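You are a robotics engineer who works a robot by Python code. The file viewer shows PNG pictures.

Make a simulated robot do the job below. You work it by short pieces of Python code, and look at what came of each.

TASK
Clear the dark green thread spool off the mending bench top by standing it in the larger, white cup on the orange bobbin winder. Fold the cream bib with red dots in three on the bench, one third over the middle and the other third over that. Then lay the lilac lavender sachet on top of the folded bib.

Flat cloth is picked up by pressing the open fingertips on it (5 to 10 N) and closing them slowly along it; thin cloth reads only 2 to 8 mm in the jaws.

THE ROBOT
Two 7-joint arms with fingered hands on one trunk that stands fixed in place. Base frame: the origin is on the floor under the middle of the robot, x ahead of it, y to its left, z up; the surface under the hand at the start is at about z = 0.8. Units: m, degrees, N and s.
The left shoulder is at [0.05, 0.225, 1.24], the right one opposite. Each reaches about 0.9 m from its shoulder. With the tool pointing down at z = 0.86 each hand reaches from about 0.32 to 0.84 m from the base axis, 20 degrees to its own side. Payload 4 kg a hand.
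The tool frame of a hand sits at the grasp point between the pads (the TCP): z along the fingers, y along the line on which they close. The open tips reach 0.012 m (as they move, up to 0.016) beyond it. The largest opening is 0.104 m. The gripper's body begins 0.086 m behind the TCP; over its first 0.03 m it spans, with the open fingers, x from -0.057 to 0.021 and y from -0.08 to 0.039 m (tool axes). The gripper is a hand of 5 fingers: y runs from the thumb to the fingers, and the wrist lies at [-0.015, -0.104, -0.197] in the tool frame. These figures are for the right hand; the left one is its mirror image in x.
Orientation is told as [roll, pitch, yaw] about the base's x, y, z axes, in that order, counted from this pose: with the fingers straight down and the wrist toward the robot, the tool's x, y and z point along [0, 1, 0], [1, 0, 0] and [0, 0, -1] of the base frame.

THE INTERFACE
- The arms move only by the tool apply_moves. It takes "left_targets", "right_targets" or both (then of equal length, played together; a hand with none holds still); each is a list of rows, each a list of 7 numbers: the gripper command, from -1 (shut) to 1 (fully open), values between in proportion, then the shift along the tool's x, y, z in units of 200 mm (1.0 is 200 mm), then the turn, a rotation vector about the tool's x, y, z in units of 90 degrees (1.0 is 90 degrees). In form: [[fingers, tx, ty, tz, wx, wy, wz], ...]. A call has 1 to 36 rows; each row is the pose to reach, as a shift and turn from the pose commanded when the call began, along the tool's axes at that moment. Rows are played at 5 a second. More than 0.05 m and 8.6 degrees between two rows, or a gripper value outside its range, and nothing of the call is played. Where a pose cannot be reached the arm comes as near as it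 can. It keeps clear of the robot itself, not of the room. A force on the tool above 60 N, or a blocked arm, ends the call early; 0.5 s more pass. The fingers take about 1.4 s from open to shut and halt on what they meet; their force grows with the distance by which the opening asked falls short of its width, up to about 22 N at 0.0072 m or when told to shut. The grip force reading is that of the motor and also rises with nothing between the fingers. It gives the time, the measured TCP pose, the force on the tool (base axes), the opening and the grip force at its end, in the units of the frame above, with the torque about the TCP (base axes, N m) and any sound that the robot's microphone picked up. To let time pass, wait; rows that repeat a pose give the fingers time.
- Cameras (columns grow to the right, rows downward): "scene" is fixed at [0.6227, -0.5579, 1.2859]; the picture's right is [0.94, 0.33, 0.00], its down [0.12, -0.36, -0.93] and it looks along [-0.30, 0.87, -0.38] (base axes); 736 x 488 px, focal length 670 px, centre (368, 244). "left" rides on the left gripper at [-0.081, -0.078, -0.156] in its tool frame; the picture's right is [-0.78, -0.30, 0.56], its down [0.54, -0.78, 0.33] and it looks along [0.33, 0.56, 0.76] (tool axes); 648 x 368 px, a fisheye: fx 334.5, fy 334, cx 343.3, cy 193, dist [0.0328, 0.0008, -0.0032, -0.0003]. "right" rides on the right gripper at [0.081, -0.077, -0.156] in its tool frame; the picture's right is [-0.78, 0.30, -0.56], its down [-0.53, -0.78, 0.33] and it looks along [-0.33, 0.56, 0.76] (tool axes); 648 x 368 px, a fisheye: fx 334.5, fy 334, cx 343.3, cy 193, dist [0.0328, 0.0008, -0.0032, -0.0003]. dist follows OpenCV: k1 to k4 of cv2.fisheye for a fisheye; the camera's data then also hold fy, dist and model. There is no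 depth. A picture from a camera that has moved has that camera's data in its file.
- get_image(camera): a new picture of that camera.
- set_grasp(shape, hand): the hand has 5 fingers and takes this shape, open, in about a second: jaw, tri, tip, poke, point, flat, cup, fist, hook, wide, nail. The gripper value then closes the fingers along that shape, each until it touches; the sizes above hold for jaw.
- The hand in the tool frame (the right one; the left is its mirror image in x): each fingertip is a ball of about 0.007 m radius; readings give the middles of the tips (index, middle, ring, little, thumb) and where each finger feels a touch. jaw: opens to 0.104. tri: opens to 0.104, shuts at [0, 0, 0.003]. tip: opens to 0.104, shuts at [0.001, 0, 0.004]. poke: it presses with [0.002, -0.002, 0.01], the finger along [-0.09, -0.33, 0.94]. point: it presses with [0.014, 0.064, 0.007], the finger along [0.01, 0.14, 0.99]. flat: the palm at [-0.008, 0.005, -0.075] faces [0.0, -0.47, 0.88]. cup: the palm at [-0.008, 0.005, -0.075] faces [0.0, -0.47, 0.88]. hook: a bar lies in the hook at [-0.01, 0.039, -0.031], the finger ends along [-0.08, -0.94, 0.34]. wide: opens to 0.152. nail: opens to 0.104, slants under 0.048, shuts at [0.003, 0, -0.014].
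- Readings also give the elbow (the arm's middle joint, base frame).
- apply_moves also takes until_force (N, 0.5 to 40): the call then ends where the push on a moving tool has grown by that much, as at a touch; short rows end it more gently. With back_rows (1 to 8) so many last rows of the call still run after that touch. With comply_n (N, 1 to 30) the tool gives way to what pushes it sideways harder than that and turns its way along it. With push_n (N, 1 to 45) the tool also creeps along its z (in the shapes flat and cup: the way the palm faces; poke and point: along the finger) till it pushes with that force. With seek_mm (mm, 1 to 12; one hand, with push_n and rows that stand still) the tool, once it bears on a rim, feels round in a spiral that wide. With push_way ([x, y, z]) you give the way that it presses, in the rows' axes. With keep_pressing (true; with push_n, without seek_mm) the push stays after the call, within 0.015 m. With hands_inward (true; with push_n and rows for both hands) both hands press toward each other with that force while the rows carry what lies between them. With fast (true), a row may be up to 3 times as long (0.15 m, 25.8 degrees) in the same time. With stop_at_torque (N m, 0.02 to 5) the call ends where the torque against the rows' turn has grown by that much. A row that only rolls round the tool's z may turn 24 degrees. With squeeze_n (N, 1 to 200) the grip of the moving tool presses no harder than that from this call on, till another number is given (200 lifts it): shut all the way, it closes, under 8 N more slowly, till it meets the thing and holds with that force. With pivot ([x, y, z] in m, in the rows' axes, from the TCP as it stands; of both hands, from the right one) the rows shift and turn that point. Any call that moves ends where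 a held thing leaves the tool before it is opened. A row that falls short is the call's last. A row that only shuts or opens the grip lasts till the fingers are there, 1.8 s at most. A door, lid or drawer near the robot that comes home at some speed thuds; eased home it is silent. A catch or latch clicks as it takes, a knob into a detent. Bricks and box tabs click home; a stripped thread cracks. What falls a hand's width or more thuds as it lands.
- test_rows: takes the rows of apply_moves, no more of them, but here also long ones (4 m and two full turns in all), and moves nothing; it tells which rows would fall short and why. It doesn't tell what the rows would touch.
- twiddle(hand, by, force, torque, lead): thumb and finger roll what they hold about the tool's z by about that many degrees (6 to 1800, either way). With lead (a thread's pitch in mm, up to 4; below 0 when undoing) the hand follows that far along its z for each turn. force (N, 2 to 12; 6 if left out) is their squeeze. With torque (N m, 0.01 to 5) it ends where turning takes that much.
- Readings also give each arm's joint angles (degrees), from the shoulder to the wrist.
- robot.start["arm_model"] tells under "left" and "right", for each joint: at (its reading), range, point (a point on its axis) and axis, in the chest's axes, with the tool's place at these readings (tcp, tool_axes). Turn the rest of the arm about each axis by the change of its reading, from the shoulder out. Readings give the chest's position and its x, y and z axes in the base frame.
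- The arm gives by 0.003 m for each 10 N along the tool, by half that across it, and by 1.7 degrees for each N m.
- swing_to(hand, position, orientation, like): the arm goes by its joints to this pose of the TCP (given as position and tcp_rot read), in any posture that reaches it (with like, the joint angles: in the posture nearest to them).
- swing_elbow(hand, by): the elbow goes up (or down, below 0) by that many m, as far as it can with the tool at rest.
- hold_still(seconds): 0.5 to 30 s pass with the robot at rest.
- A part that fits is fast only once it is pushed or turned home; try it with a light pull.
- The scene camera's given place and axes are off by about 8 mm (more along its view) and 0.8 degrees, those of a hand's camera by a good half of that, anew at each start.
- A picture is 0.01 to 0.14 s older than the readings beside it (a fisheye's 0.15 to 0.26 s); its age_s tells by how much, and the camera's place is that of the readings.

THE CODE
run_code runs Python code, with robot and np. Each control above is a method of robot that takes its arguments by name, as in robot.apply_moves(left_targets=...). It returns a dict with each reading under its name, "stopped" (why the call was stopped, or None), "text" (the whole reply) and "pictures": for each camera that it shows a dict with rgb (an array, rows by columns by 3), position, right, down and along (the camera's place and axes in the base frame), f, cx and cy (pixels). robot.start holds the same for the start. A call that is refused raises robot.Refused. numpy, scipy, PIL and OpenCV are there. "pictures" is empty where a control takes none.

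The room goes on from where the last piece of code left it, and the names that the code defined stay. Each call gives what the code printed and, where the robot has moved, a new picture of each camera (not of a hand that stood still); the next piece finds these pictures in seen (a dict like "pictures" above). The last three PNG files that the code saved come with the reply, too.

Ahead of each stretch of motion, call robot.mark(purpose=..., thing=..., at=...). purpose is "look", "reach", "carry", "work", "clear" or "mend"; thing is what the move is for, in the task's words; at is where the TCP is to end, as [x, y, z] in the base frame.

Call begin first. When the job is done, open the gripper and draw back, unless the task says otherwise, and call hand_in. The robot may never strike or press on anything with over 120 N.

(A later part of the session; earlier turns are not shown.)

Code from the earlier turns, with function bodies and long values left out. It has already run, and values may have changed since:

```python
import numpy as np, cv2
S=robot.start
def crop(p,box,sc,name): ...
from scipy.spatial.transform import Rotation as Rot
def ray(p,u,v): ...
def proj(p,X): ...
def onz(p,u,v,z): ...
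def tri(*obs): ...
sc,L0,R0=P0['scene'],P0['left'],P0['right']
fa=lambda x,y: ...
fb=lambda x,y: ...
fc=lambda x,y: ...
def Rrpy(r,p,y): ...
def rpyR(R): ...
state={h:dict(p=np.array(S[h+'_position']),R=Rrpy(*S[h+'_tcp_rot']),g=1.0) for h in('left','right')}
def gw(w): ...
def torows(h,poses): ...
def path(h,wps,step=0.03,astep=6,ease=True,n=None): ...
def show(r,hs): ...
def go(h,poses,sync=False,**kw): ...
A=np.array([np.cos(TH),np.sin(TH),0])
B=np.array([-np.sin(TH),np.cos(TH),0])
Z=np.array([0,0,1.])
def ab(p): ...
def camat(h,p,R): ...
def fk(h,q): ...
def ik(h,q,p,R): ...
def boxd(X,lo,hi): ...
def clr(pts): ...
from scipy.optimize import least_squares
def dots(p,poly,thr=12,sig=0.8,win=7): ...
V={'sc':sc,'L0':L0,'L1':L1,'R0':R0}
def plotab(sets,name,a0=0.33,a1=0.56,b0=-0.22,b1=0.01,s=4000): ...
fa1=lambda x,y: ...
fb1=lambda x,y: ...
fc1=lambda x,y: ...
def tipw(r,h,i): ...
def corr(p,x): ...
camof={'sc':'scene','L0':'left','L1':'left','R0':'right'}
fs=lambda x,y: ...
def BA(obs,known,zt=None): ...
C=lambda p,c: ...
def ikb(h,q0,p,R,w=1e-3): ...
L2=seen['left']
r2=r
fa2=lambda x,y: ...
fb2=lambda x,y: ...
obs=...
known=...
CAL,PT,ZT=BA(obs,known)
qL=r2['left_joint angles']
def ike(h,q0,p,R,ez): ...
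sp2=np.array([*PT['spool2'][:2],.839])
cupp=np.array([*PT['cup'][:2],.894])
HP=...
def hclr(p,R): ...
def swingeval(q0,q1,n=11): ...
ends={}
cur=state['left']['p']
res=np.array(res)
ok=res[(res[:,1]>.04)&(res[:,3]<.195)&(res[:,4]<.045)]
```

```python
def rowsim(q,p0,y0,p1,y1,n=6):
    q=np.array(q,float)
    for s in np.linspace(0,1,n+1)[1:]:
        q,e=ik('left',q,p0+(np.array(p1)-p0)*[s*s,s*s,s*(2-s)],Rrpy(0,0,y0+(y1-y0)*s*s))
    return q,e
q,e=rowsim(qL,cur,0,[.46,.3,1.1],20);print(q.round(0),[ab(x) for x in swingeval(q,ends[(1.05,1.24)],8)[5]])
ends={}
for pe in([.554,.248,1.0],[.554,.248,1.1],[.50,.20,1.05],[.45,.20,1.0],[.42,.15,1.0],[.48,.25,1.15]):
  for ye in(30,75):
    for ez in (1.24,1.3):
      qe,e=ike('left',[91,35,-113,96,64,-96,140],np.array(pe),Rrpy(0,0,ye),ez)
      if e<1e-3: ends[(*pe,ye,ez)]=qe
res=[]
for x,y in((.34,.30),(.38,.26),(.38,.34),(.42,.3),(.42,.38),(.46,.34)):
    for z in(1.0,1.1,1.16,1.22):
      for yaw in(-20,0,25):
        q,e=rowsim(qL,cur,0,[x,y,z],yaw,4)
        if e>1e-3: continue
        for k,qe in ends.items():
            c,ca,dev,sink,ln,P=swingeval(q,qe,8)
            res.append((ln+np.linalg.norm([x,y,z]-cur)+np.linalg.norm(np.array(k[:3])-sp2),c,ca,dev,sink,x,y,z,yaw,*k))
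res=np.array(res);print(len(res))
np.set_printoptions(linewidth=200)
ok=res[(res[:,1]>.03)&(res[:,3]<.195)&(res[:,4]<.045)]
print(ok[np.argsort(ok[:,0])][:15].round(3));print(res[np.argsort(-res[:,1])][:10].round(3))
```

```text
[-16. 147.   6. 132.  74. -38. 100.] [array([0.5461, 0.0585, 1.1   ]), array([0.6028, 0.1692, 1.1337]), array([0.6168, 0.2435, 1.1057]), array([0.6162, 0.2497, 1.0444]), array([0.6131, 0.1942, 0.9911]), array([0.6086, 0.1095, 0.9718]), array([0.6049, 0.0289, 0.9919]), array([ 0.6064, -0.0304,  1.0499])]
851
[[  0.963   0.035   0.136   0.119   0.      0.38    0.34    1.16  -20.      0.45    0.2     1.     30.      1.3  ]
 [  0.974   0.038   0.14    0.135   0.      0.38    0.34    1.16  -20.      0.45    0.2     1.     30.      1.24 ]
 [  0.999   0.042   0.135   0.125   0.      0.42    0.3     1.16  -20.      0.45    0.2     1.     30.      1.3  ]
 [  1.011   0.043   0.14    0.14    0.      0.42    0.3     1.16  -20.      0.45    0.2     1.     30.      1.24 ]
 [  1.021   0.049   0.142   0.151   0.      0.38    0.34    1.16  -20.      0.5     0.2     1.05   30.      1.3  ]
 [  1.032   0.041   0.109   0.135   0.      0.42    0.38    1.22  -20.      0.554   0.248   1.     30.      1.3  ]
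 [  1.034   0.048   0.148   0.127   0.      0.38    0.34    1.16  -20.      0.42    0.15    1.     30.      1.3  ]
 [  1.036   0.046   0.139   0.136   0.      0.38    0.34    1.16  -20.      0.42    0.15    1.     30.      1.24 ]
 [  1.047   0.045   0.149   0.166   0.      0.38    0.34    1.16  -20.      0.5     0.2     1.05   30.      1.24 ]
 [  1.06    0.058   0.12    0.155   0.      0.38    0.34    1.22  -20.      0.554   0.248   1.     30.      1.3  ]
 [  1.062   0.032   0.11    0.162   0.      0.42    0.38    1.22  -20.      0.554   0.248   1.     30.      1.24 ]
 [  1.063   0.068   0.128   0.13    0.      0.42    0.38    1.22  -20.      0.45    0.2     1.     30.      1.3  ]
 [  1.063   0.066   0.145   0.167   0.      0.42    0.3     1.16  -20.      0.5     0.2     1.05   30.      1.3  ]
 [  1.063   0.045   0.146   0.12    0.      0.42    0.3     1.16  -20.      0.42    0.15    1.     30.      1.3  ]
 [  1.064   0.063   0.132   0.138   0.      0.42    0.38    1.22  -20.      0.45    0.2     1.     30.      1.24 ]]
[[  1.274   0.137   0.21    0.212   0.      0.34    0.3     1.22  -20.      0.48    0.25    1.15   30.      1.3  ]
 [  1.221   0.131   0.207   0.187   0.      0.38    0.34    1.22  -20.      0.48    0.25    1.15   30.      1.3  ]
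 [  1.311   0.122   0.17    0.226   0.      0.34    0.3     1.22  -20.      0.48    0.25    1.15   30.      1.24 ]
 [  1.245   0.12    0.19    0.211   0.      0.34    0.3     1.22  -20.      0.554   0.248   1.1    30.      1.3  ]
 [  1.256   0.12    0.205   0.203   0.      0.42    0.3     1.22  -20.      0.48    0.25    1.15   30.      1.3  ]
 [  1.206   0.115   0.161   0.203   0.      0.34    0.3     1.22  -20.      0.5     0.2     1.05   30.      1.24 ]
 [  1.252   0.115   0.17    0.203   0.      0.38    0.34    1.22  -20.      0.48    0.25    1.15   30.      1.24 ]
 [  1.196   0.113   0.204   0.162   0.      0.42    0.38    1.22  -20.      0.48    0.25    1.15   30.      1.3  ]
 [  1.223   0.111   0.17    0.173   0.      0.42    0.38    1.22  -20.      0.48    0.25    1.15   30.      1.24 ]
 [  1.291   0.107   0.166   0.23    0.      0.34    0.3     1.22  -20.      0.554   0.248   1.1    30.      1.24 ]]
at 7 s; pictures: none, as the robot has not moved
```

```python
def sim(h,q,ps,v=True):
    out=[]
    for p,R,g in ps:
        q,e=ik(h,q,p,R);pts=fk(h,q)[2];out.append((e,clr(pts),hclr(p,R)))
        if v: print(ab(p),rpyR(R).round(0),round(g,2),q.round(0),round(e,4),'arm',round(clr(pts),3),'hand',round(hclr(p,R),3))
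    return q
up=np.array([.40,.33,1.19])
ps=path('left',[([.455,.295,.96],Rrpy(0,0,0),-.4),([.42,.305,1.10],Rrpy(0,0,-8),0),(up,Rrpy(0,0,-20),.1)],step=.04)
q=sim('left',qL,ps)
for k in [(.5,.2,1.05,30,1.3),(.5,.2,1.05,30,1.24),(.554,.248,1.0,30,1.3),(.554,.248,1.1,30,1.3),(.45,.2,1.,30,1.24)]:
    print(k,ends[k].round(0),np.round(swingeval(q,ends[k],15)[:5],3))
t=robot.test_rows(left_targets=torows('left',ps));print(t['text'])
```

```text
[0.557  0.0534 0.8596] [0. 0. 0.] -0.88 [-62. 138.  12. 120.   9. -37. 129.] 0.0 arm 0.092 hand 0.008
[0.5522 0.053  0.8873] [0. 0. 0.] -0.73 [-56. 138.   9. 123.  12. -36. 128.] 0.0 arm 0.106 hand 0.023
[0.5463 0.0537 0.9206] [0. 0. 0.] -0.56 [-49. 140.   6. 127.  16. -34. 127.] 0.0 arm 0.121 hand 0.037
[0.5397 0.0561 0.9578] [0. 0. 0.] -0.41 [-40. 142.   2. 130.  20. -31. 126.] 0.0 arm 0.139 hand 0.059
[0.5323 0.0608 0.9971] [ 0.  0. -1.] -0.27 [-31. 145.  -2. 133.  23. -26. 125.] 0.0001 arm 0.163 hand 0.058
[0.5242 0.0679 1.0371] [ 0.  0. -3.] -0.14 [-21. 147.  -6. 135.  31. -20. 116.] 0.0001 arm 0.19 hand 0.056
[0.5167 0.0759 1.076 ] [ 0.  0. -6.] -0.04 [-11. 147.  -9. 136.  53. -14.  92.] 0.0001 arm 0.22 hand 0.052
[0.511  0.084  1.1123] [ 0.  0. -9.] 0.02 [ -6. 147. -15. 135.  45.   2. 103.] 0.2254 arm 0.223 hand 0.051
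[0.508  0.0942 1.1443] [  0.   0. -13.] 0.06 [  1. 147. -17. 133.  -8.  10. 151.] 0.174 arm 0.253 hand 0.064
[0.5068 0.1044 1.1706] [  0.   0. -17.] 0.09 [  9. 147. -15. 131. -35.  21. 171.] 0.0001 arm 0.298 hand 0.083
[0.5062 0.1124 1.19  ] [  0.   0. -20.] 0.1 [ 13. 144. -15. 128. -35.  28. 167.] 0.0 arm 0.315 hand 0.1
(0.5, 0.2, 1.05, 30, 1.3) [ 105.   47. -106.  124.   60.  -91.  107.] [0.073 0.153 0.159 0.    0.498]
(0.5, 0.2, 1.05, 30, 1.24) [  90.   49.  -88.  124.   54. -100.  101.] [0.08  0.154 0.173 0.    0.525]
(0.554, 0.248, 1.0, 30, 1.3) [ 106.   48. -118.  113.   56.  -76.  102.] [0.041 0.108 0.155 0.    0.494]
(0.554, 0.248, 1.1, 30, 1.3) [106.  51. -99. 113.  63. -89.  91.] [0.08  0.168 0.195 0.    0.531]
(0.45, 0.2, 1.0, 30, 1.24) [  91.   51. -100.  132.   50.  -97.  112.] [0.061 0.145 0.141 0.    0.478]
every row is in reach
left fingertips at the last pose, as now bent (base frame): [[0.402, 0.323, 1.186], [0.407, 0.339, 1.186], [0.412, 0.354, 1.19], [0.42, 0.368, 1.202], [0.393, 0.332, 1.187]]
at 7 s; pictures: scene
```

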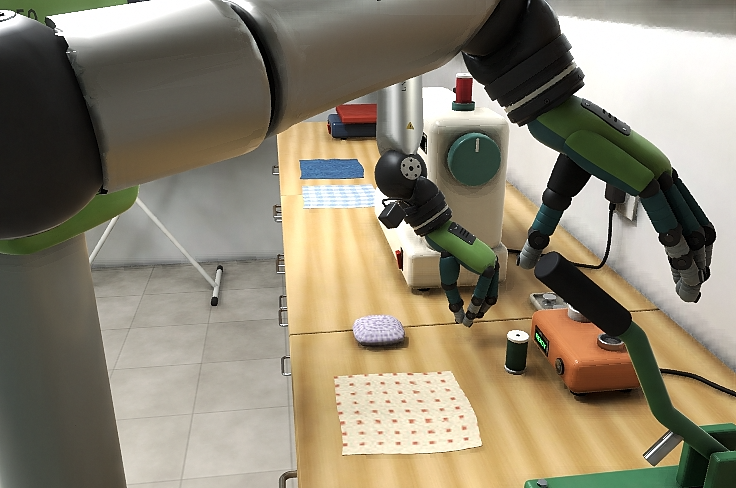

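```python
for up,yw in (([.42,.40,1.17],5),([.42,.44,1.17],0),([.40,.38,1.19],5),([.40,.42,1.2],0),([.43,.46,1.2],0)):
    ps=path('left',[([.462,.305,.98],Rrpy(0,0,8),-.4),([.44,.335,1.11],Rrpy(0,0,8),0),(up,Rrpy(0,0,yw),.1)],step=.04)
    print(up,yw);q=sim('left',qL,ps,v=(yw==5 and up[0]==.42));print(q.round(0))
    for k in [(.5,.2,1.05,30,1.3),(.554,.248,1.0,30,1.3),(.554,.248,1.1,30,1.3),(.554,.248,1.1,30,1.24),(.45,.2,1.,30,1.24)]:
        print('   ',k,ends[k].round(0),np.round(swingeval(q,ends[k],15)[:5],3))
```

```text
[0.42, 0.4, 1.17] 5
[0.5595 0.0548 0.8581] [0. 0. 2.] -0.91 [-63. 138.  12. 119.  10. -37. 130.] 0.0001 arm 0.092 hand 0.011
[0.558  0.0558 0.8836] [0. 0. 4.] -0.79 [-57. 139.  10. 122.  14. -38. 130.] 0.0 arm 0.105 hand 0.023
[0.5558 0.0574 0.914 ] [0. 0. 6.] -0.66 [-51. 140.   7. 125.  19. -37. 129.] 0.0001 arm 0.12 hand 0.027
[0.553  0.0596 0.9479] [0. 0. 7.] -0.52 [-43. 143.   4. 128.  25. -35. 128.] 0.0 arm 0.136 hand 0.053
[0.5497 0.0624 0.984 ] [0. 0. 8.] -0.39 [-35. 146.   1. 131.  30. -32. 127.] 0.0 arm 0.156 hand 0.059
[0.547  0.0685 1.0226] [0. 0. 8.] -0.25 [-27. 147.  -2. 132.  39. -27. 120.] 0.0001 arm 0.181 hand 0.056
[0.5453 0.0788 1.061 ] [0. 0. 8.] -0.13 [-18. 147.  -4. 133.  53. -24. 105.] 0.0001 arm 0.208 hand 0.049
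[0.5444 0.0916 1.0951] [0. 0. 8.] -0.03 [-10. 147.  -7. 133.  69. -22.  88.] 0.0001 arm 0.233 hand 0.042
[0.5445 0.1064 1.1221] [0. 0. 8.] 0.02 [ -4. 147. -10. 132.  84. -22.  72.] 0.0001 arm 0.254 hand 0.045
[0.5478 0.1271 1.1434] [0. 0. 7.] 0.06 [  2. 144. -13. 130.  97. -24.  55.] 0.0 arm 0.269 hand 0.057
[0.5521 0.1485 1.1593] [0. 0. 6.] 0.09 [  8. 140. -15. 128. 104. -29.  42.] 0.0001 arm 0.282 hand 0.065
[0.5558 0.1657 1.17  ] [0. 0. 5.] 0.1 [ 13. 137. -17. 126. 108. -33.  35.] 0.0 arm 0.291 hand 0.074
[ 13. 137. -17. 126. 108. -33.  35.]
    (0.5, 0.2, 1.05, 30, 1.3) [ 105.   47. -106.  124.   60.  -91.  107.] [0.    0.146 0.101 0.038 0.383]
    (0.554, 0.248, 1.0, 30, 1.3) [ 106.   48. -118.  113.   56.  -76.  102.] [0.    0.104 0.11  0.031 0.421]
    (0.554, 0.248, 1.1, 30, 1.3) [106.  51. -99. 113.  63. -89.  91.] [0.    0.16  0.101 0.057 0.374]
    (0.554, 0.248, 1.1, 30, 1.24) [ 89.  51. -79. 113.  56. -99.  85.] [0.    0.158 0.103 0.053 0.364]
    (0.45, 0.2, 1.0, 30, 1.24) [  91.   51. -100.  132.   50.  -97.  112.] [0.    0.137 0.11  0.026 0.389]
[0.42, 0.44, 1.17] 0
[ 19. 129. -22. 120. 113. -37.  18.]
    (0.5, 0.2, 1.05, 30, 1.3) [ 105.   47. -106.  124.   60.  -91.  107.] [0.    0.142 0.097 0.04  0.384]
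    (0.554, 0.248, 1.0, 30, 1.3) [ 106.   48. -118.  113.   56.  -76.  102.] [0.    0.103 0.102 0.032 0.411]
    (0.554, 0.248, 1.1, 30, 1.3) [106.  51. -99. 113.  63. -89.  91.] [0.    0.159 0.099 0.06  0.365]
    (0.554, 0.248, 1.1, 30, 1.24) [ 89.  51. -79. 113.  56. -99.  85.] [0.    0.158 0.1   0.057 0.357]
    (0.45, 0.2, 1.0, 30, 1.24) [  91.   51. -100.  132.   50.  -97.  112.] [0.    0.132 0.102 0.028 0.392]
[0.4, 0.38, 1.19] 5
[ 18. 138. -16. 129. 110. -36.  36.]
    (0.5, 0.2, 1.05, 30, 1.3) [ 105.   47. -106.  124.   60.  -91.  107.] [0.    0.161 0.095 0.027 0.371]
    (0.554, 0.248, 1.0, 30, 1.3) [ 106.   48. -118.  113.   56.  -76.  102.] [0.    0.118 0.102 0.022 0.413]
    (0.554, 0.248, 1.1, 30, 1.3) [106.  51. -99. 113.  63. -89.  91.] [0.    0.173 0.098 0.044 0.365]
    (0.554, 0.248, 1.1, 30, 1.24) [ 89.  51. -79. 113.  56. -99.  85.] [0.    0.159 0.103 0.04  0.36 ]
    (0.45, 0.2, 1.0, 30, 1.24) [  91.   51. -100.  132.   50.  -97.  112.] [0.    0.154 0.104 0.017 0.378]
[0.4, 0.42, 1.2] 0
[ 24. 132. -20. 123. 115. -42.  19.]
    (0.5, 0.2, 1.05, 30, 1.3) [ 105.   47. -106.  124.   60.  -91.  107.] [0.    0.16  0.091 0.027 0.377]
    (0.554, 0.248, 1.0, 30, 1.3) [ 106.   48. -118.  113.   56.  -76.  102.] [0.    0.119 0.095 0.021 0.41 ]
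    (0.554, 0.248, 1.1, 30, 1.3) [106.  51. -99. 113.  63. -89.  91.] [0.    0.173 0.096 0.044 0.361]
    (0.554, 0.248, 1.1, 30, 1.24) [ 89.  51. -79. 113.  56. -99.  85.] [0.    0.159 0.099 0.041 0.357]
    (0.45, 0.2, 1.0, 30, 1.24) [  91.   51. -100.  132.   50.  -97.  112.] [0.    0.149 0.097 0.018 0.388]
[0.43, 0.46, 1.2] 0
[ 20. 127. -19. 114. 116. -44.  12.]
    (0.5, 0.2, 1.05, 30, 1.3) [ 105.   47. -106.  124.   60.  -91.  107.] [0.    0.146 0.103 0.035 0.413]
    (0.554, 0.248, 1.0, 30, 1.3) [ 106.   48. -118.  113.   56.  -76.  102.] [0.    0.109 0.109 0.028 0.438]
    (0.554, 0.248, 1.1, 30, 1.3) [106.  51. -99. 113.  63. -89.  91.] [0.    0.163 0.108 0.054 0.39 ]
    (0.554, 0.248, 1.1, 30, 1.24) [ 89.  51. -79. 113.  56. -99.  85.] [0.    0.158 0.111 0.052 0.385]
    (0.45, 0.2, 1.0, 30, 1.24) [  91.   51. -100.  132.   50.  -97.  112.] [0.    0.132 0.107 0.024 0.424]
at 7 s; pictures: none, as the robot has not moved
```

```python
import time
BOX=np.array([[[.535,.19,.79],[.68,.55,1.085]],[[.505,.2,.79],[.68,.6,.875]],[[.58,.28,.79],[.64,.34,1.135]],[[.64,-.11,.79],[.75,.04,.89]],[[.59,-.05,.79],[.62,-.01,.855]],[[.45,-.40,.79],[.72,-.2,1.35]],[[.89,-1,0],[2,1,2]],[[.3,-1,0],[2,1,.8]]])
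MAB=np.array([A,B,Z])
def bd(W,box):
    W=W@MAB.T;d=np.maximum(0,np.maximum(box[None,:,0]-W[:,None],W[:,None]-box[None,:,1]));return np.linalg.norm(d,axis=2).min()
def hclr(p,R): return bd(p+HP@R.T,BOX)
def clr(pts): return bd(pts[3]+(pts[5]-pts[3])*np.linspace(0,1,12)[:,None],np.array([[[.535,.205,.79],[.665,.55,1.085]]]))
t0=time.time()
ends={}
for pe in([.554,.248,1.1],[.554,.248,1.18],[.50,.15,1.1],[.50,.15,1.18],[.42,.12,1.0],[.42,.12,1.1],[.48,.25,1.2],[.38,.15,1.0]):
  for ye in(10,40,75):
    for ez in (1.2,1.3):
      qe,e=ike('left',[91,35,-113,96,64,-96,140],np.array(pe),Rrpy(0,0,ye),ez)
      if e<1e-3: ends[(*pe,ye,ez)]=qe
res=[]
for x,y in((.30,.26),(.34,.30),(.38,.30),(.44,.32),(.50,.32)):
    for z in(1.0,1.1,1.2,1.26):
      for yaw in(10,35):
        q,e=rowsim(qL,cur,0,[x,y,z],yaw,5)
        if e>1e-3: continue
        for k,qe in ends.items():
            c,ca,dev,sink,ln,P=swingeval(q,qe,9)
            res.append((ln+np.linalg.norm([x,y,z]-cur)+np.linalg.norm(np.array(k[:3])-sp2),c,ca,dev,sink,x,y,z,yaw,*k))
res=np.array(res);print(len(res),time.time()-t0)
ok=res[(res[:,1]>.05)&(res[:,3]<.195)&(res[:,4]<.045)]
print(ok[np.argsort(ok[:,0])][:15].round(3));print(res[np.argsort(-res[:,1])][:10].round(3))
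```

```text
627 23.04714798927307
[[ 1.039  0.066  0.133  0.093  0.019  0.34   0.3    1.2   35.     0.48   0.25   1.2   10.     1.2  ]
 [ 1.046  0.052  0.219  0.086  0.025  0.34   0.3    1.2   35.     0.48   0.25   1.2   10.     1.3  ]
 [ 1.079  0.057  0.169  0.069  0.     0.3    0.26   1.26  10.     0.38   0.15   1.    40.     1.3  ]
 [ 1.1    0.055  0.161  0.077  0.     0.3    0.26   1.26  10.     0.42   0.12   1.    40.     1.3  ]
 [ 1.104  0.061  0.129  0.124  0.013  0.34   0.3    1.2   35.     0.554  0.248  1.18  10.     1.2  ]
 [ 1.113  0.077  0.189  0.078  0.     0.3    0.26   1.26  10.     0.42   0.12   1.1   10.     1.3  ]
 [ 1.115  0.066  0.169  0.077  0.002  0.3    0.26   1.26  10.     0.42   0.12   1.1   40.     1.3  ]
 [ 1.116  0.054  0.165  0.097  0.     0.3    0.26   1.26  35.     0.38   0.15   1.    40.     1.3  ]
 [ 1.125  0.071  0.209  0.108  0.     0.3    0.26   1.26  10.     0.554  0.248  1.1   10.     1.3  ]
 [ 1.127  0.097  0.223  0.091  0.006  0.3    0.26   1.26  10.     0.48   0.25   1.2   10.     1.3  ]
 [ 1.127  0.074  0.193  0.095  0.     0.3    0.26   1.26  10.     0.5    0.15   1.1   10.     1.3  ]
 [ 1.132  0.07   0.133  0.107  0.011  0.34   0.3    1.26  35.     0.48   0.25   1.2   10.     1.2  ]
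 [ 1.132  0.11   0.133  0.099  0.004  0.3    0.26   1.26  10.     0.48   0.25   1.2   10.     1.2  ]
 [ 1.139  0.059  0.221  0.103  0.014  0.34   0.3    1.26  35.     0.48   0.25   1.2   10.     1.3  ]
 [ 1.14   0.053  0.136  0.121  0.     0.3    0.26   1.26  10.     0.554  0.248  1.1   10.     1.2  ]]
[[ 1.132  0.11   0.133  0.099  0.004  0.3    0.26   1.26  10.     0.48   0.25   1.2   10.     1.2  ]
 [ 1.181  0.099  0.192  0.098  0.004  0.3    0.26   1.26  10.     0.5    0.15   1.18  10.     1.3  ]
 [ 1.205  0.098  0.128  0.116  0.008  0.3    0.26   1.26  10.     0.5    0.15   1.18  10.     1.2  ]
 [ 1.127  0.097  0.223  0.091  0.006  0.3    0.26   1.26  10.     0.48   0.25   1.2   10.     1.3  ]
 [ 1.168  0.096  0.133  0.118  0.003  0.3    0.26   1.26  35.     0.48   0.25   1.2   10.     1.2  ]
 [ 1.185  0.095  0.209  0.11   0.003  0.3    0.26   1.26  10.     0.554  0.248  1.18  10.     1.3  ]
 [ 1.2    0.093  0.129  0.124  0.     0.3    0.26   1.26  10.     0.554  0.248  1.18  10.     1.2  ]
 [ 1.234  0.092  0.129  0.143  0.     0.3    0.26   1.26  35.     0.554  0.248  1.18  10.     1.2  ]
 [ 1.16   0.086  0.222  0.11   0.004  0.3    0.26   1.26  35.     0.48   0.25   1.2   10.     1.3  ]
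 [ 1.22   0.084  0.188  0.116  0.002  0.3    0.26   1.26  35.     0.5    0.15   1.18  10.     1.3  ]]
at 7 s; pictures: none, as the robot has not moved
```

```python
up=np.array([.33,.29,1.23])
ps=path('left',[([.45,.295,.96],Rrpy(0,0,8),-.4),([.39,.29,1.11],Rrpy(0,0,14),0),(up,Rrpy(0,0,15),.1)],step=.04)
q=sim('left',qL,ps)
t=robot.test_rows(left_targets=torows('left',ps));print(t['text'])
if 'every row is in reach' in t['text']:
    robot.mark(purpose='mend',thing='dark green thread spool',at=up.tolist())
    r=go('left',ps);qL=np.array(r['left_joint angles'])
    res=[]
    for k,qe in ends.items():
        c,ca,dev,sink,ln,P=swingeval(qL,qe,13);res.append((ln+np.linalg.norm(np.array(k[:3])-sp2),c,ca,dev,sink,*k))
    res=np.array(res);print(res[np.argsort(-res[:,1])][:15].round(3))
```

```text
[0.5574 0.0542 0.8586] [0. 0. 1.] -0.89 [-62. 138.  12. 120.  10. -38. 130.] 0.0 arm 0.094 hand 0.011
[0.5526 0.0545 0.8843] [0. 0. 3.] -0.74 [-57. 139.  10. 123.  14. -38. 130.] 0.0 arm 0.109 hand 0.022
[0.546  0.0556 0.9147] [0. 0. 5.] -0.59 [-50. 140.   7. 127.  19. -38. 129.] 0.0001 arm 0.127 hand 0.037
[0.5378 0.0577 0.9487] [0. 0. 7.] -0.44 [-43. 142.   5. 131.  24. -38. 129.] 0.0 arm 0.147 hand 0.063
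[0.5277 0.0609 0.9848] [0. 0. 9.] -0.31 [-35. 145.   2. 135.  30. -36. 128.] 0.0 arm 0.172 hand 0.076
[0.5147 0.0657 1.022 ] [ 0.  0. 11.] -0.2 [-26. 147.   0. 138.  39. -34. 124.] 0.0001 arm 0.202 hand 0.086
[0.4999 0.0717 1.0593] [ 0.  0. 13.] -0.09 [-16. 147.  -0. 141.  52. -34. 115.] 0.0001 arm 0.236 hand 0.08
[0.4849 0.0785 1.0956] [ 0.  0. 14.] -0.02 [ -7. 147.  -1. 143.  66. -34. 103.] 0.0001 arm 0.27 hand 0.072
[0.4709 0.0855 1.1302] [ 0.  0. 14.] 0.02 [  3. 147.  -1. 144.  80. -35.  91.] 0.0055 arm 0.303 hand 0.073
[0.4574 0.0924 1.1618] [ 0.  0. 15.] 0.06 [ 11. 147.  -1. 144.  94. -38.  79.] 0.0065 arm 0.335 hand 0.087
[0.4449 0.0988 1.1896] [ 0.  0. 15.] 0.08 [ 18. 146.   0. 144. 104. -42.  70.] 0.0 arm 0.363 hand 0.106
[0.4341 0.1043 1.2127] [ 0.  0. 15.] 0.1 [ 23. 145.   1. 143. 111. -47.  65.] 0.0 arm 0.387 hand 0.126
[0.4257 0.1086 1.23  ] [ 0.  0. 15.] 0.1 [ 27. 144.   2. 142. 115. -51.  61.] 0.0 arm 0.405 hand 0.142
every row is in reach
left fingertips at the last pose, as now bent (base frame): [[0.335, 0.285, 1.225], [0.33, 0.301, 1.225], [0.326, 0.316, 1.229], [0.325, 0.333, 1.241], [0.323, 0.288, 1.226]]
t 10.4 stopped None
left pos [0.3289, 0.2893, 1.2301] rot [-0.1, -0.3, 15.0] F [0.6, -0.2, -0.5] M [-0.02, 0.0, 0.0] w 0.0563 gf 0.1 elbow [-0.0257, 0.4914, 1.4579] q [24.7, 130.3, 9.9, 141.9, 107.5, -64.5, 67.7]
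[[ 0.622  0.096  0.133  0.081  0.009  0.48   0.25   1.2   10.     1.2  ]
 [ 0.61   0.086  0.218  0.07   0.012  0.48   0.25   1.2   10.     1.3  ]
 [ 0.681  0.084  0.129  0.103  0.004  0.554  0.248  1.18  10.     1.2  ]
 [ 0.66   0.082  0.202  0.085  0.009  0.554  0.248  1.18  10.     1.3  ]
 [ 0.7    0.078  0.121  0.094  0.015  0.5    0.15   1.18  10.     1.2  ]
 [ 0.674  0.076  0.18   0.075  0.009  0.5    0.15   1.18  10.     1.3  ]
 [ 0.614  0.061  0.182  0.074  0.     0.5    0.15   1.1   10.     1.3  ]
 [ 0.617  0.059  0.175  0.062  0.     0.42   0.12   1.1   10.     1.3  ]
 [ 0.595  0.055  0.203  0.079  0.     0.554  0.248  1.1   10.     1.3  ]
 [ 0.632  0.052  0.197  0.078  0.027  0.48   0.25   1.2   40.     1.3  ]
 [ 0.64   0.051  0.123  0.095  0.001  0.5    0.15   1.1   10.     1.2  ]
 [ 0.614  0.05   0.136  0.097  0.     0.554  0.248  1.1   10.     1.2  ]
 [ 0.698  0.049  0.158  0.108  0.02   0.554  0.248  1.18  40.     1.2  ]
 [ 0.683  0.047  0.185  0.096  0.023  0.554  0.248  1.18  40.     1.3  ]
 [ 0.623  0.045  0.155  0.065  0.004  0.42   0.12   1.1   40.     1.3  ]]
at 10 s; pictures: scene, left
```

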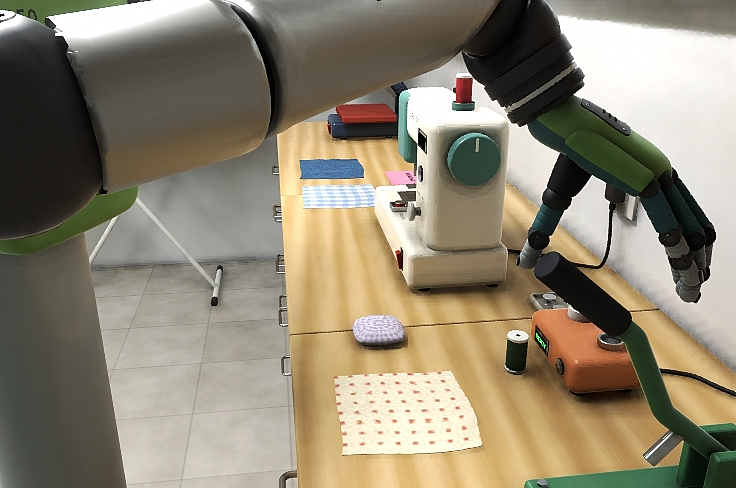

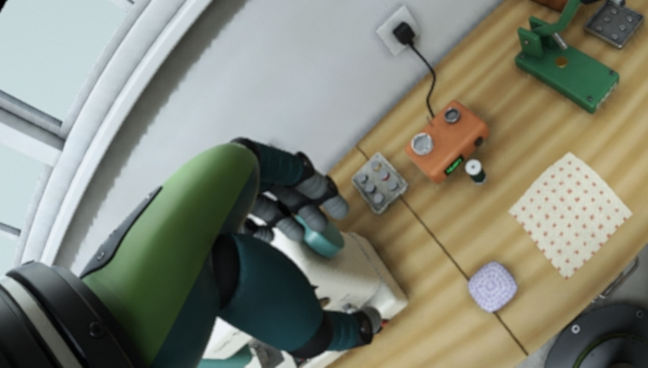

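```python
L3=seen['left'];r3=r
keep=dict(state['left'])
for pe,ye,ez in (([.554,.248,1.15],10,1.3),([.554,.248,1.15],10,1.35),([.52,.24,1.15],10,1.33),([.52,.24,1.15],10,1.27)):
    qe,e=ike('left',[91,35,-113,96,64,-96,140],np.array(pe),Rrpy(0,0,ye),ez)
    print(pe,ye,ez,qe.round(0),e.round(4),np.round(swingeval(qL,qe,17)[:5],3))
    state['left'].update(p=np.array(pe),R=Rrpy(0,0,ye))
    ps=path('left',[([.55,.246,1.02],Rrpy(0,0,38),.1),([*sp2[:2],.89],Rrpy(0,0,75),.1)],step=.04,astep=7)
    q=sim('left',qe,ps,v=False);print('  pre',q.round(0))
    q=sim('left',q,[(sp2,Rrpy(0,0,75),0),(sp2+[0,0,.085],Rrpy(0,0,70),0),(cupp+[0,0,.03],Rrpy(0,0,55),0),(cupp,Rrpy(0,0,55),0)])
state['left'].update(keep)
```

```text
[0.554, 0.248, 1.15] 10 1.3 [107.  57. -92. 112.  69. -82.  66.] 0.0 [0.07  0.204 0.082 0.004 0.322]
  pre [  80.   36. -102.   94.   55. -100.  137.]
[ 0.6064 -0.0304  0.839 ] [ 0.  0. 75.] 0 [  76.   34. -104.   90.   52.  -96.  138.] 0.0 arm 0.083 hand 0.0
[ 0.6064 -0.0304  0.924 ] [ 0.  0. 70.] 0 [  84.   38. -101.   99.   55. -101.  132.] 0.0001 arm 0.117 hand 0.023
[0.7099 0.0039 0.924 ] [ 0.  0. 55.] 0 [  86.   44. -103.   87.   51.  -82.  107.] 0.0 arm 0.109 hand 0.023
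[0.7099 0.0039 0.894 ] [ 0.  0. 55.] 0 [  83.   43. -104.   85.   49.  -79.  108.] 0.0 arm 0.093 hand 0.0
[0.554, 0.248, 1.15] 10 1.35 [ 122.   55. -111.  112.   74.  -73.   69.] 0.0 [0.075 0.22  0.07  0.007 0.318]
  pre [  92.   32. -119.   94.   65.  -91.  142.]
[ 0.6064 -0.0304  0.839 ] [ 0.  0. 75.] 0 [  87.   30. -120.   90.   62.  -87.  144.] 0.0 arm 0.126 hand 0.0
[ 0.6064 -0.0304  0.924 ] [ 0.  0. 70.] 0 [  96.   35. -119.   99.   65.  -91.  138.] 0.0 arm 0.163 hand 0.023
[0.7099 0.0039 0.924 ] [ 0.  0. 55.] 0 [  97.   40. -121.   87.   59.  -74.  112.] 0.0 arm 0.142 hand 0.023
[0.7099 0.0039 0.894 ] [ 0.  0. 55.] 0 [  94.   39. -122.   85.   58.  -72.  114.] 0.0 arm 0.126 hand 0.0
[0.52, 0.24, 1.15] 10 1.33 [ 118.   58. -104.  119.   72.  -80.   72.] 0.0 [0.072 0.221 0.069 0.004 0.286]
  pre [  88.   34. -112.   94.   61.  -95.  141.]
[ 0.6064 -0.0304  0.839 ] [ 0.  0. 75.] 0 [  83.   32. -114.   90.   58.  -90.  142.] 0.0 arm 0.109 hand 0.0
[ 0.6064 -0.0304  0.924 ] [ 0.  0. 70.] 0 [  92.   36. -112.   99.   61.  -95.  136.] 0.0 arm 0.145 hand 0.023
[0.7099 0.0039 0.924 ] [ 0.  0. 55.] 0 [  93.   42. -114.   87.   56.  -77.  110.] 0.0 arm 0.129 hand 0.023
[0.7099 0.0039 0.894 ] [ 0.  0. 55.] 0 [  90.   41. -115.   85.   54.  -75.  112.] 0.0 arm 0.114 hand 0.0
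[0.52, 0.24, 1.15] 10 1.27 [ 97.  58. -79. 119.  67. -90.  68.] 0.0 [0.068 0.192 0.081 0.002 0.296]
  pre [  72.   37.  -91.   94.   48. -106.  133.]
[ 0.6064 -0.0304  0.839 ] [ 0.  0. 75.] 0 [  68.   35.  -93.   90.   45. -101.  134.] 0.0 arm 0.066 hand 0.0
[ 0.6064 -0.0304  0.924 ] [ 0.  0. 70.] 0 [  75.   39.  -90.   99.   49. -106.  128.] 0.0001 arm 0.091 hand 0.023
[0.7099 0.0039 0.924 ] [ 0.  0. 55.] 0 [ 78.  44. -92.  87.  45. -86. 103.] 0.0 arm 0.087 hand 0.023
[0.7099 0.0039 0.894 ] [ 0.  0. 55.] 0 [ 75.  43. -93.  85.  44. -84. 104.] 0.0 arm 0.072 hand 0.0
at 10 s; pictures: none, as the robot has not moved
```

```python
pe=np.array([.554,.248,1.15]);qe,e=ike('left',[91,35,-113,96,64,-96,140],pe,Rrpy(0,0,10),1.345)
pre2=np.array([*sp2[:2],.885])
robot.mark(purpose='mend',thing='dark green thread spool',at=pre2.tolist())
r=robot.swing_to(hand='left',position=pe.tolist(),orientation=[0,0,10],like=qe.tolist());show(r,['left'])
state['left'].update(p=pe,R=Rrpy(0,0,10))
if r['stopped'] is None and np.abs(np.array(r['left_joint angles'])-qe).max()<12:
    Rg=Rrpy(0,0,75)
    ps=path('left',[([.552,.246,1.02],Rrpy(0,0,38),.15),(pre2-0.002*Rg[:,0],Rg,.15)],step=.035,astep=6)
    t=robot.test_rows(left_targets=torows('left',ps));print(t['text'])
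    if 'every row is in reach' in t['text']: r=go('left',ps)
```

```text
t 14.2 stopped None
left pos [0.5539, 0.2491, 1.1507] rot [-0.1, -0.1, 9.9] F [-1.1, -0.2, -0.1] M [0.02, 0.01, -0.01] w 0.0563 gf 0.0 elbow [0.2417, 0.5018, 1.3306] q [116.8, 55.8, -104.5, 112.1, 72.7, -76.5, 68.3]
every row is in reach
left fingertips at the last pose, as now bent (base frame): [[0.571, 0.28, 0.881], [0.555, 0.285, 0.881], [0.539, 0.289, 0.885], [0.525, 0.295, 0.897], [0.547, 0.213, 0.882]]
t 17.3 stopped None
left pos [0.556, 0.2464, 0.8839] rot [0.0, 0.0, 75.1] F [1.1, -0.2, -0.6] M [0.01, 0.03, 0.02] w 0.0598 gf 0.0 elbow [0.35, 0.4021, 1.2221] q [87.6, 33.4, -113.4, 93.2, 61.6, -93.6, 140.8]
at 17 s; pictures: scene, left
```

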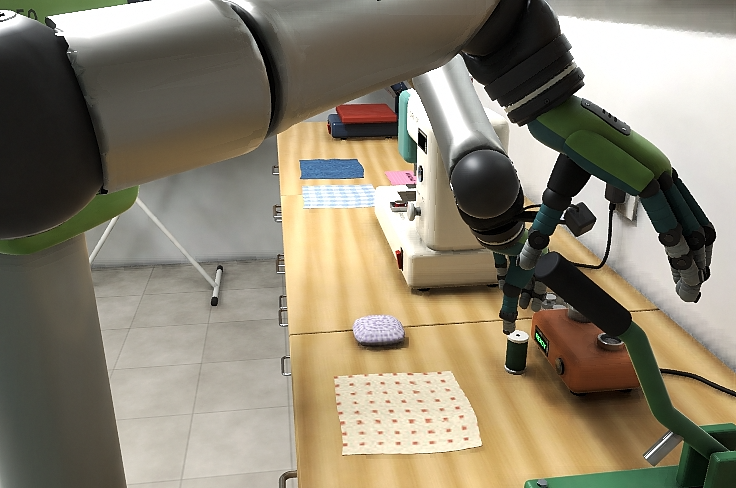

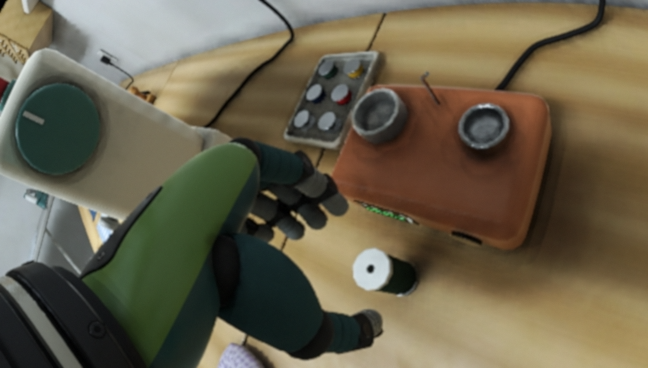

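```python
L4=seen['left'];r4=r;V['L4']=L4;camof['L4']='left'
crop(L4,(300,60,560,340),4,'a.png')
c=C(L4,'left')
for n in('spool2','cup','small','pin'): print(n,(proj(c,PT[n])-[300,60]+.5)*4-.5)
print(r['left_fingertips'])
```

```text
spool2 [270.0512 831.2145]
cup [290.6955 203.305 ]
small [725.0919 261.4212]
pin [541.9787 172.1757]
[[-0.0063, 0.0373, 0.0039], [0.0111, 0.0368, 0.0043], [0.0277, 0.0373, -0.0003], [0.042, 0.0382, -0.0115], [-0.0002, -0.0378, 0.0027]]
at 17 s; pictures: a.png
```

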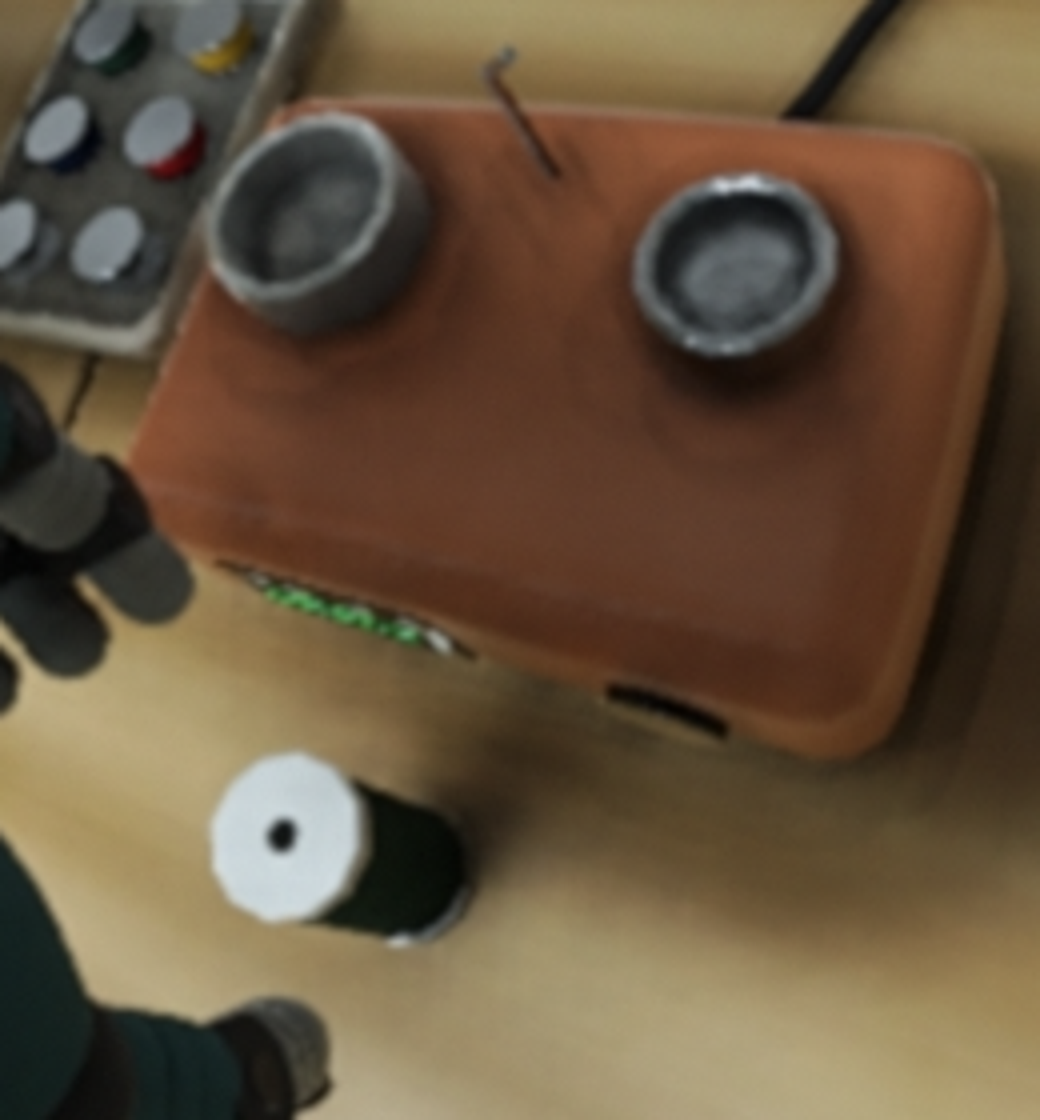

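```python
f4=lambda x,y:(300+(x+.5)/4-.5,60+(y+.5)/4-.5)
obs+=[('L4','spool2',f4(282,834),.4),('L4','cup',f4(299,207),.5),('L4','small',f4(736,266),.6),('L4','pin',f4(556,176),.7)]
known+=[('L4',tipw(r4,'left',0),f4(150,578),1),('L4',tipw(r4,'left',1),f4(65,634),1)]
CAL,PT,ZT=BA(obs,known);print(CAL)
for n in PT:
    if not n[1].isdigit() or n[0]=='q': print(n,PT[n],ab(PT[n]))
csc=C(sc,'scene')
gp=np.array([*PT['spool2'][:2],0.838])-0.0025*Rg[:,0]
ps=path('left',[([gp[0],gp[1],0.865],Rg,0.0),(gp,Rg,-0.12)],step=0.012)
robot.mark(purpose='reach',thing='dark green thread spool',at=gp.tolist())
r=go('left',ps);print(r['left_fingertips'])
```

```text
rms 0.49577219629416874 z 0.8013944069903941
known res [ 0.4  0.5 -1.   1.1 -0.7  1.9 -0.6 -0.4 -0.3 -0.6  0.  -0.   0.5  0.2 -0.2  0.3 -0.1 -1.9 -0.4  0.4 -0.   0.3 -1.4  1.9 -0.2 -0.6 -0.1  0.6  1.   1.6]
{'scene': array([ 0.0058, -0.0057,  0.0073,  0.009 , -0.0007,  0.0051]), 'left': array([ 0.0008, -0.003 ,  0.0012,  0.0009, -0.0014,  0.005 ]), 'right': array([ 0.0012,  0.0041,  0.0007, -0.0054,  0.0041,  0.0002])}
bolt [ 0.6116 -0.001   0.8325] [ 0.5445 -0.2785  0.8325]
btn [0.6103 0.2247 0.83  ] [ 0.6458 -0.0769  0.83  ]
cup [0.632  0.3252 0.8677] [0.7108 0.0028 0.8677]
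dfl [0.4748 0.2144 0.8015] [ 0.5204 -0.0246  0.8015]
dfr [0.5415 0.0727 0.8016] [ 0.5155 -0.181   0.8016]
pin [0.6661 0.2974 0.8553] [ 0.7285 -0.0374  0.8553]
q1 [0.5925 0.2619 0.8433] [ 0.6468 -0.0357  0.8433]
q2 [0.5718 0.3038 0.8426] [0.6474 0.0111 0.8426]
small [0.6688 0.2539 0.8632] [ 0.7112 -0.0774  0.8632]
spool [0.4757 0.3042 0.852 ] [0.562  0.0551 0.852 ]
spool2 [0.5556 0.2476 0.8522] [ 0.6074 -0.0316  0.8522]
t 18.7 stopped None
left pos [0.5584, 0.2475, 0.8389] rot [-0.1, 0.0, 75.0] F [0.4, 0.2, 0.3] M [-0.01, 0.02, -0.01] w 0.046 gf 0.0 elbow [0.3559, 0.3912, 1.1951] q [83.3, 31.1, -115.4, 88.5, 59.1, -89.4, 142.0]
[[-0.0064, 0.0298, 0.0039], [0.0109, 0.0299, 0.0046], [0.0274, 0.0305, -0.0002], [0.0413, 0.0326, -0.0112], [0.0001, -0.0297, 0.0034]]
at 19 s; pictures: scene, left
```

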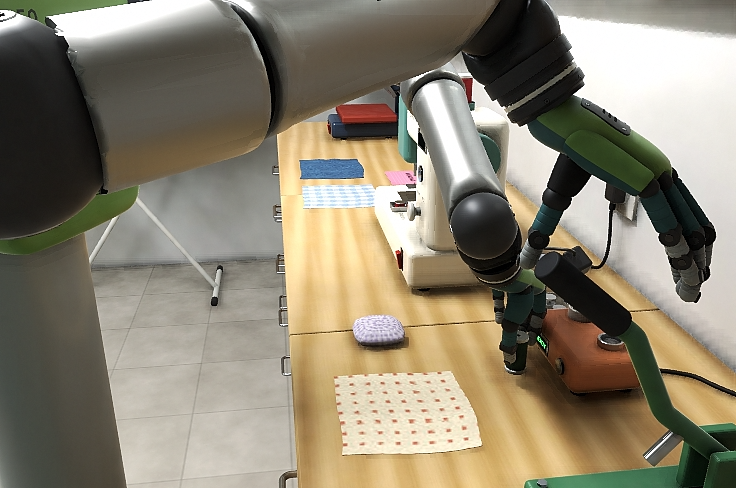

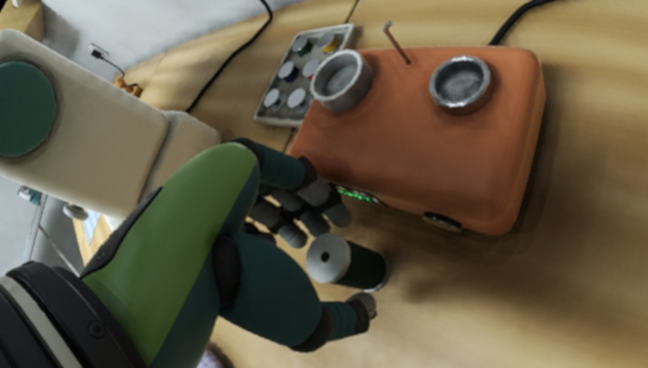

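```python
L5=seen['left'];r5=r;c=C(L5,'left')
crop(L5,(240,150,420,350),6,'a.png')
print((proj(c,PT['spool2'])-[240,150]+.5)*6-.5)
for i in range(5): print(i,(proj(c,tipw(r5,'left',i))-[240,150]+.5)*6-.5)
X=onz(c,325.3,257.3,.852);print(X,Rg.T@(X-np.array(r['left_position'])))
crop(seen['scene'],(470,260,590,390),8,'b.png')
```

```text
[504.508  664.8733]
0 [593.9097 391.8358]
1 [471.1575 477.1825]
2 [327.8537 536.9513]
3 [163.4161 557.7961]
4 [728.3452 962.8037]
[0.5573 0.2483 0.852 ] [ 0.0013  0.0005 -0.0131]
at 19 s; pictures: a.png, b.png
```

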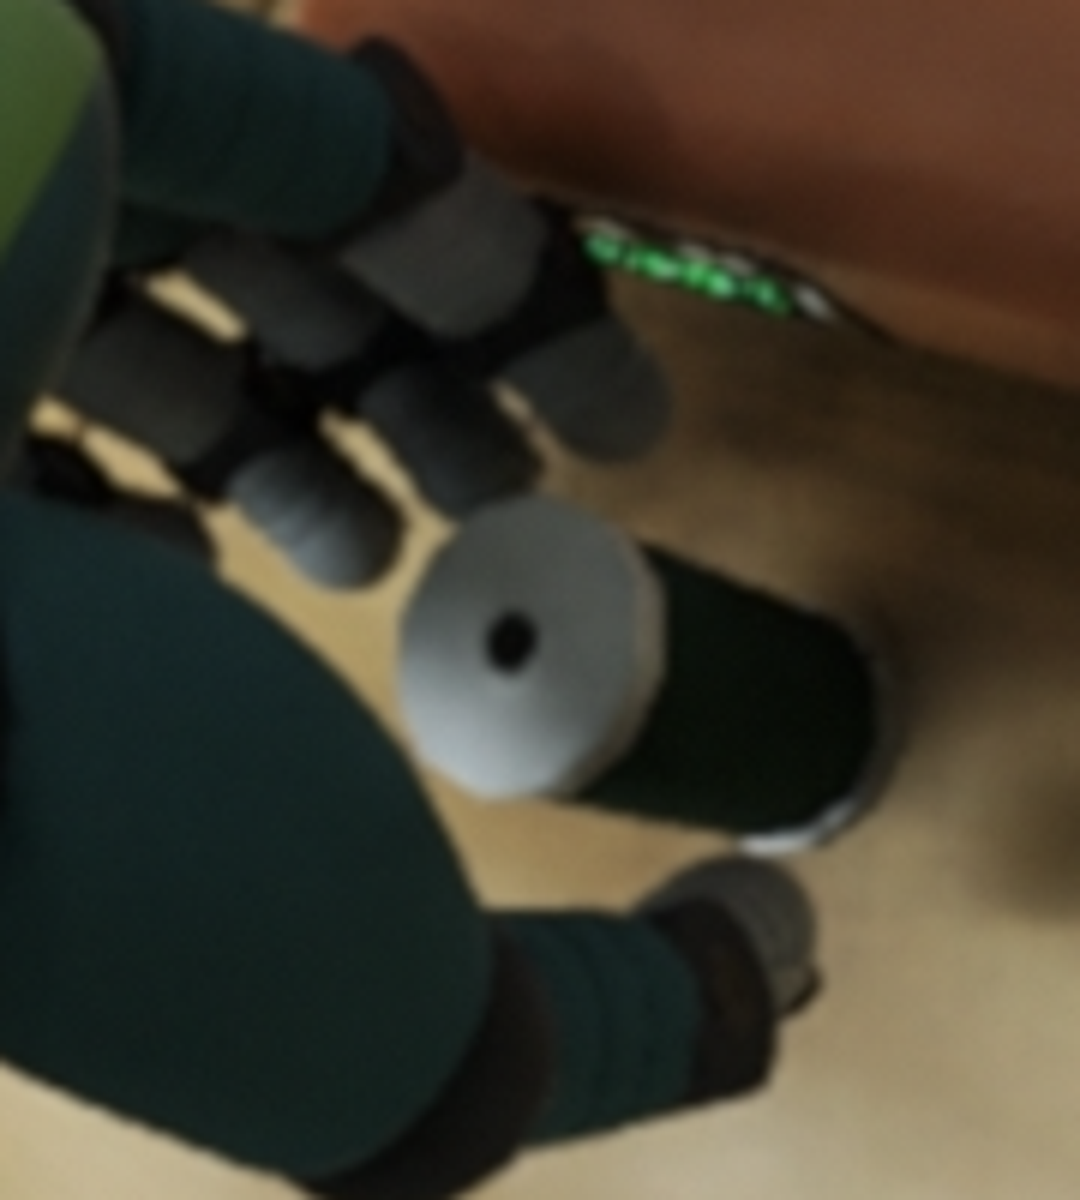

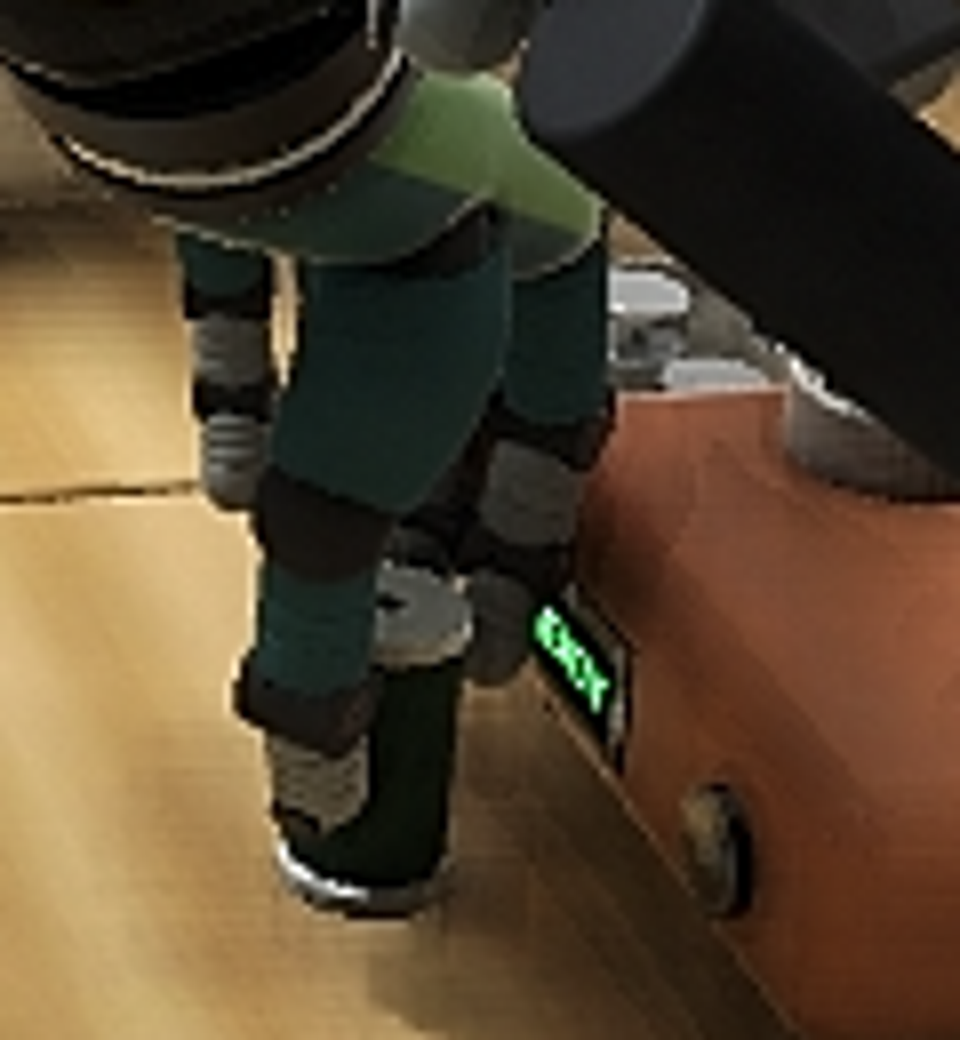

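```python
gp2=gp-0.001*Rg[:,0]
r=go('left',[(gp2,Rg,gw(w)) for w in(.038,.032,.028,.025,.022,.019,.019)],squeeze_n=4);print(r['text'])
crop(seen['left'] if False else robot.get_image(camera='left')['pictures']['left'],(240,150,420,350),6,'a.png')
```

```text
t 21.3 stopped None
left pos [0.5582, 0.2473, 0.8389] rot [0.0, 0.0, 75.0] F [-0.6, 0.7, -0.1] M [-0.01, -0.01, -0.05] w 0.0234 gf 3.8 elbow [0.3559, 0.3912, 1.1951] q [83.3, 31.0, -115.4, 88.5, 59.2, -89.4, 141.9]
time_s: 21.3
left_position: [0.5582, 0.2473, 0.8389]
left_tcp_rot: [0.0, 0.0, 75.0]
left_contact_force: [-0.6, 0.7, -0.1]
left_mean force: [-0.2, 0.02, 0.03]
left_moment: [-0.01, -0.01, -0.05]
left_gripper_width: 0.0234
left_grip_force: 3.8
left_shape: jaw
left_fingertips: [[-0.0066, 0.0196, 0.0042], [0.0105, 0.0214, 0.004], [0.0269, 0.0142, -0.0001], [0.0434, 0.0155, -0.0122], [0.0002, -0.0175, 0.0028]]
left_touch: [[-0.0041, 0.0139, 0.004], [0.0093, 0.0149, 0.0038], -, -, [0.0005, -0.011, 0.0033]]
left_joint angles: [83.3, 31.0, -115.4, 88.5, 59.2, -89.4, 141.9]
left_elbow: [0.3559, 0.3912, 1.1951]
right_position: [0.6412, -0.0282, 1.0749]
right_tcp_rot: [0.0, 0.0, 0.0]
right_contact_force: [-0.2, -0.3, -0.6]
right_mean force: [-0.05, -0.05, 0.07]
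right_moment: [-0.02, -0.01, -0.06]
right_gripper_width: 0.1037
right_grip_force: 0.2
right_shape: jaw
right_fingertips: [[0.0057, 0.0576, 0.0029], [-0.0108, 0.0599, 0.0038], [-0.0283, 0.0589, 0.0], [-0.0429, 0.0573, -0.0196], [0.0003, -0.06, 0.002]]
right_joint angles: [87.6, 21.1, -81.2, 87.0, 53.7, -82.1, 65.6]
right_elbow: [0.3834, -0.3346, 1.2305]
left joints allow a turn about the tool's z of: [110.0, -60.0]
chest position: [0.0006, -0.0001, 1.2405]
chest axes: [[1.0, 0.0, 0.0], [0.0, 1.0, 0.0], [0.0, 0.0, 1.0]]
at 21 s; pictures: scene, left, a.png
```

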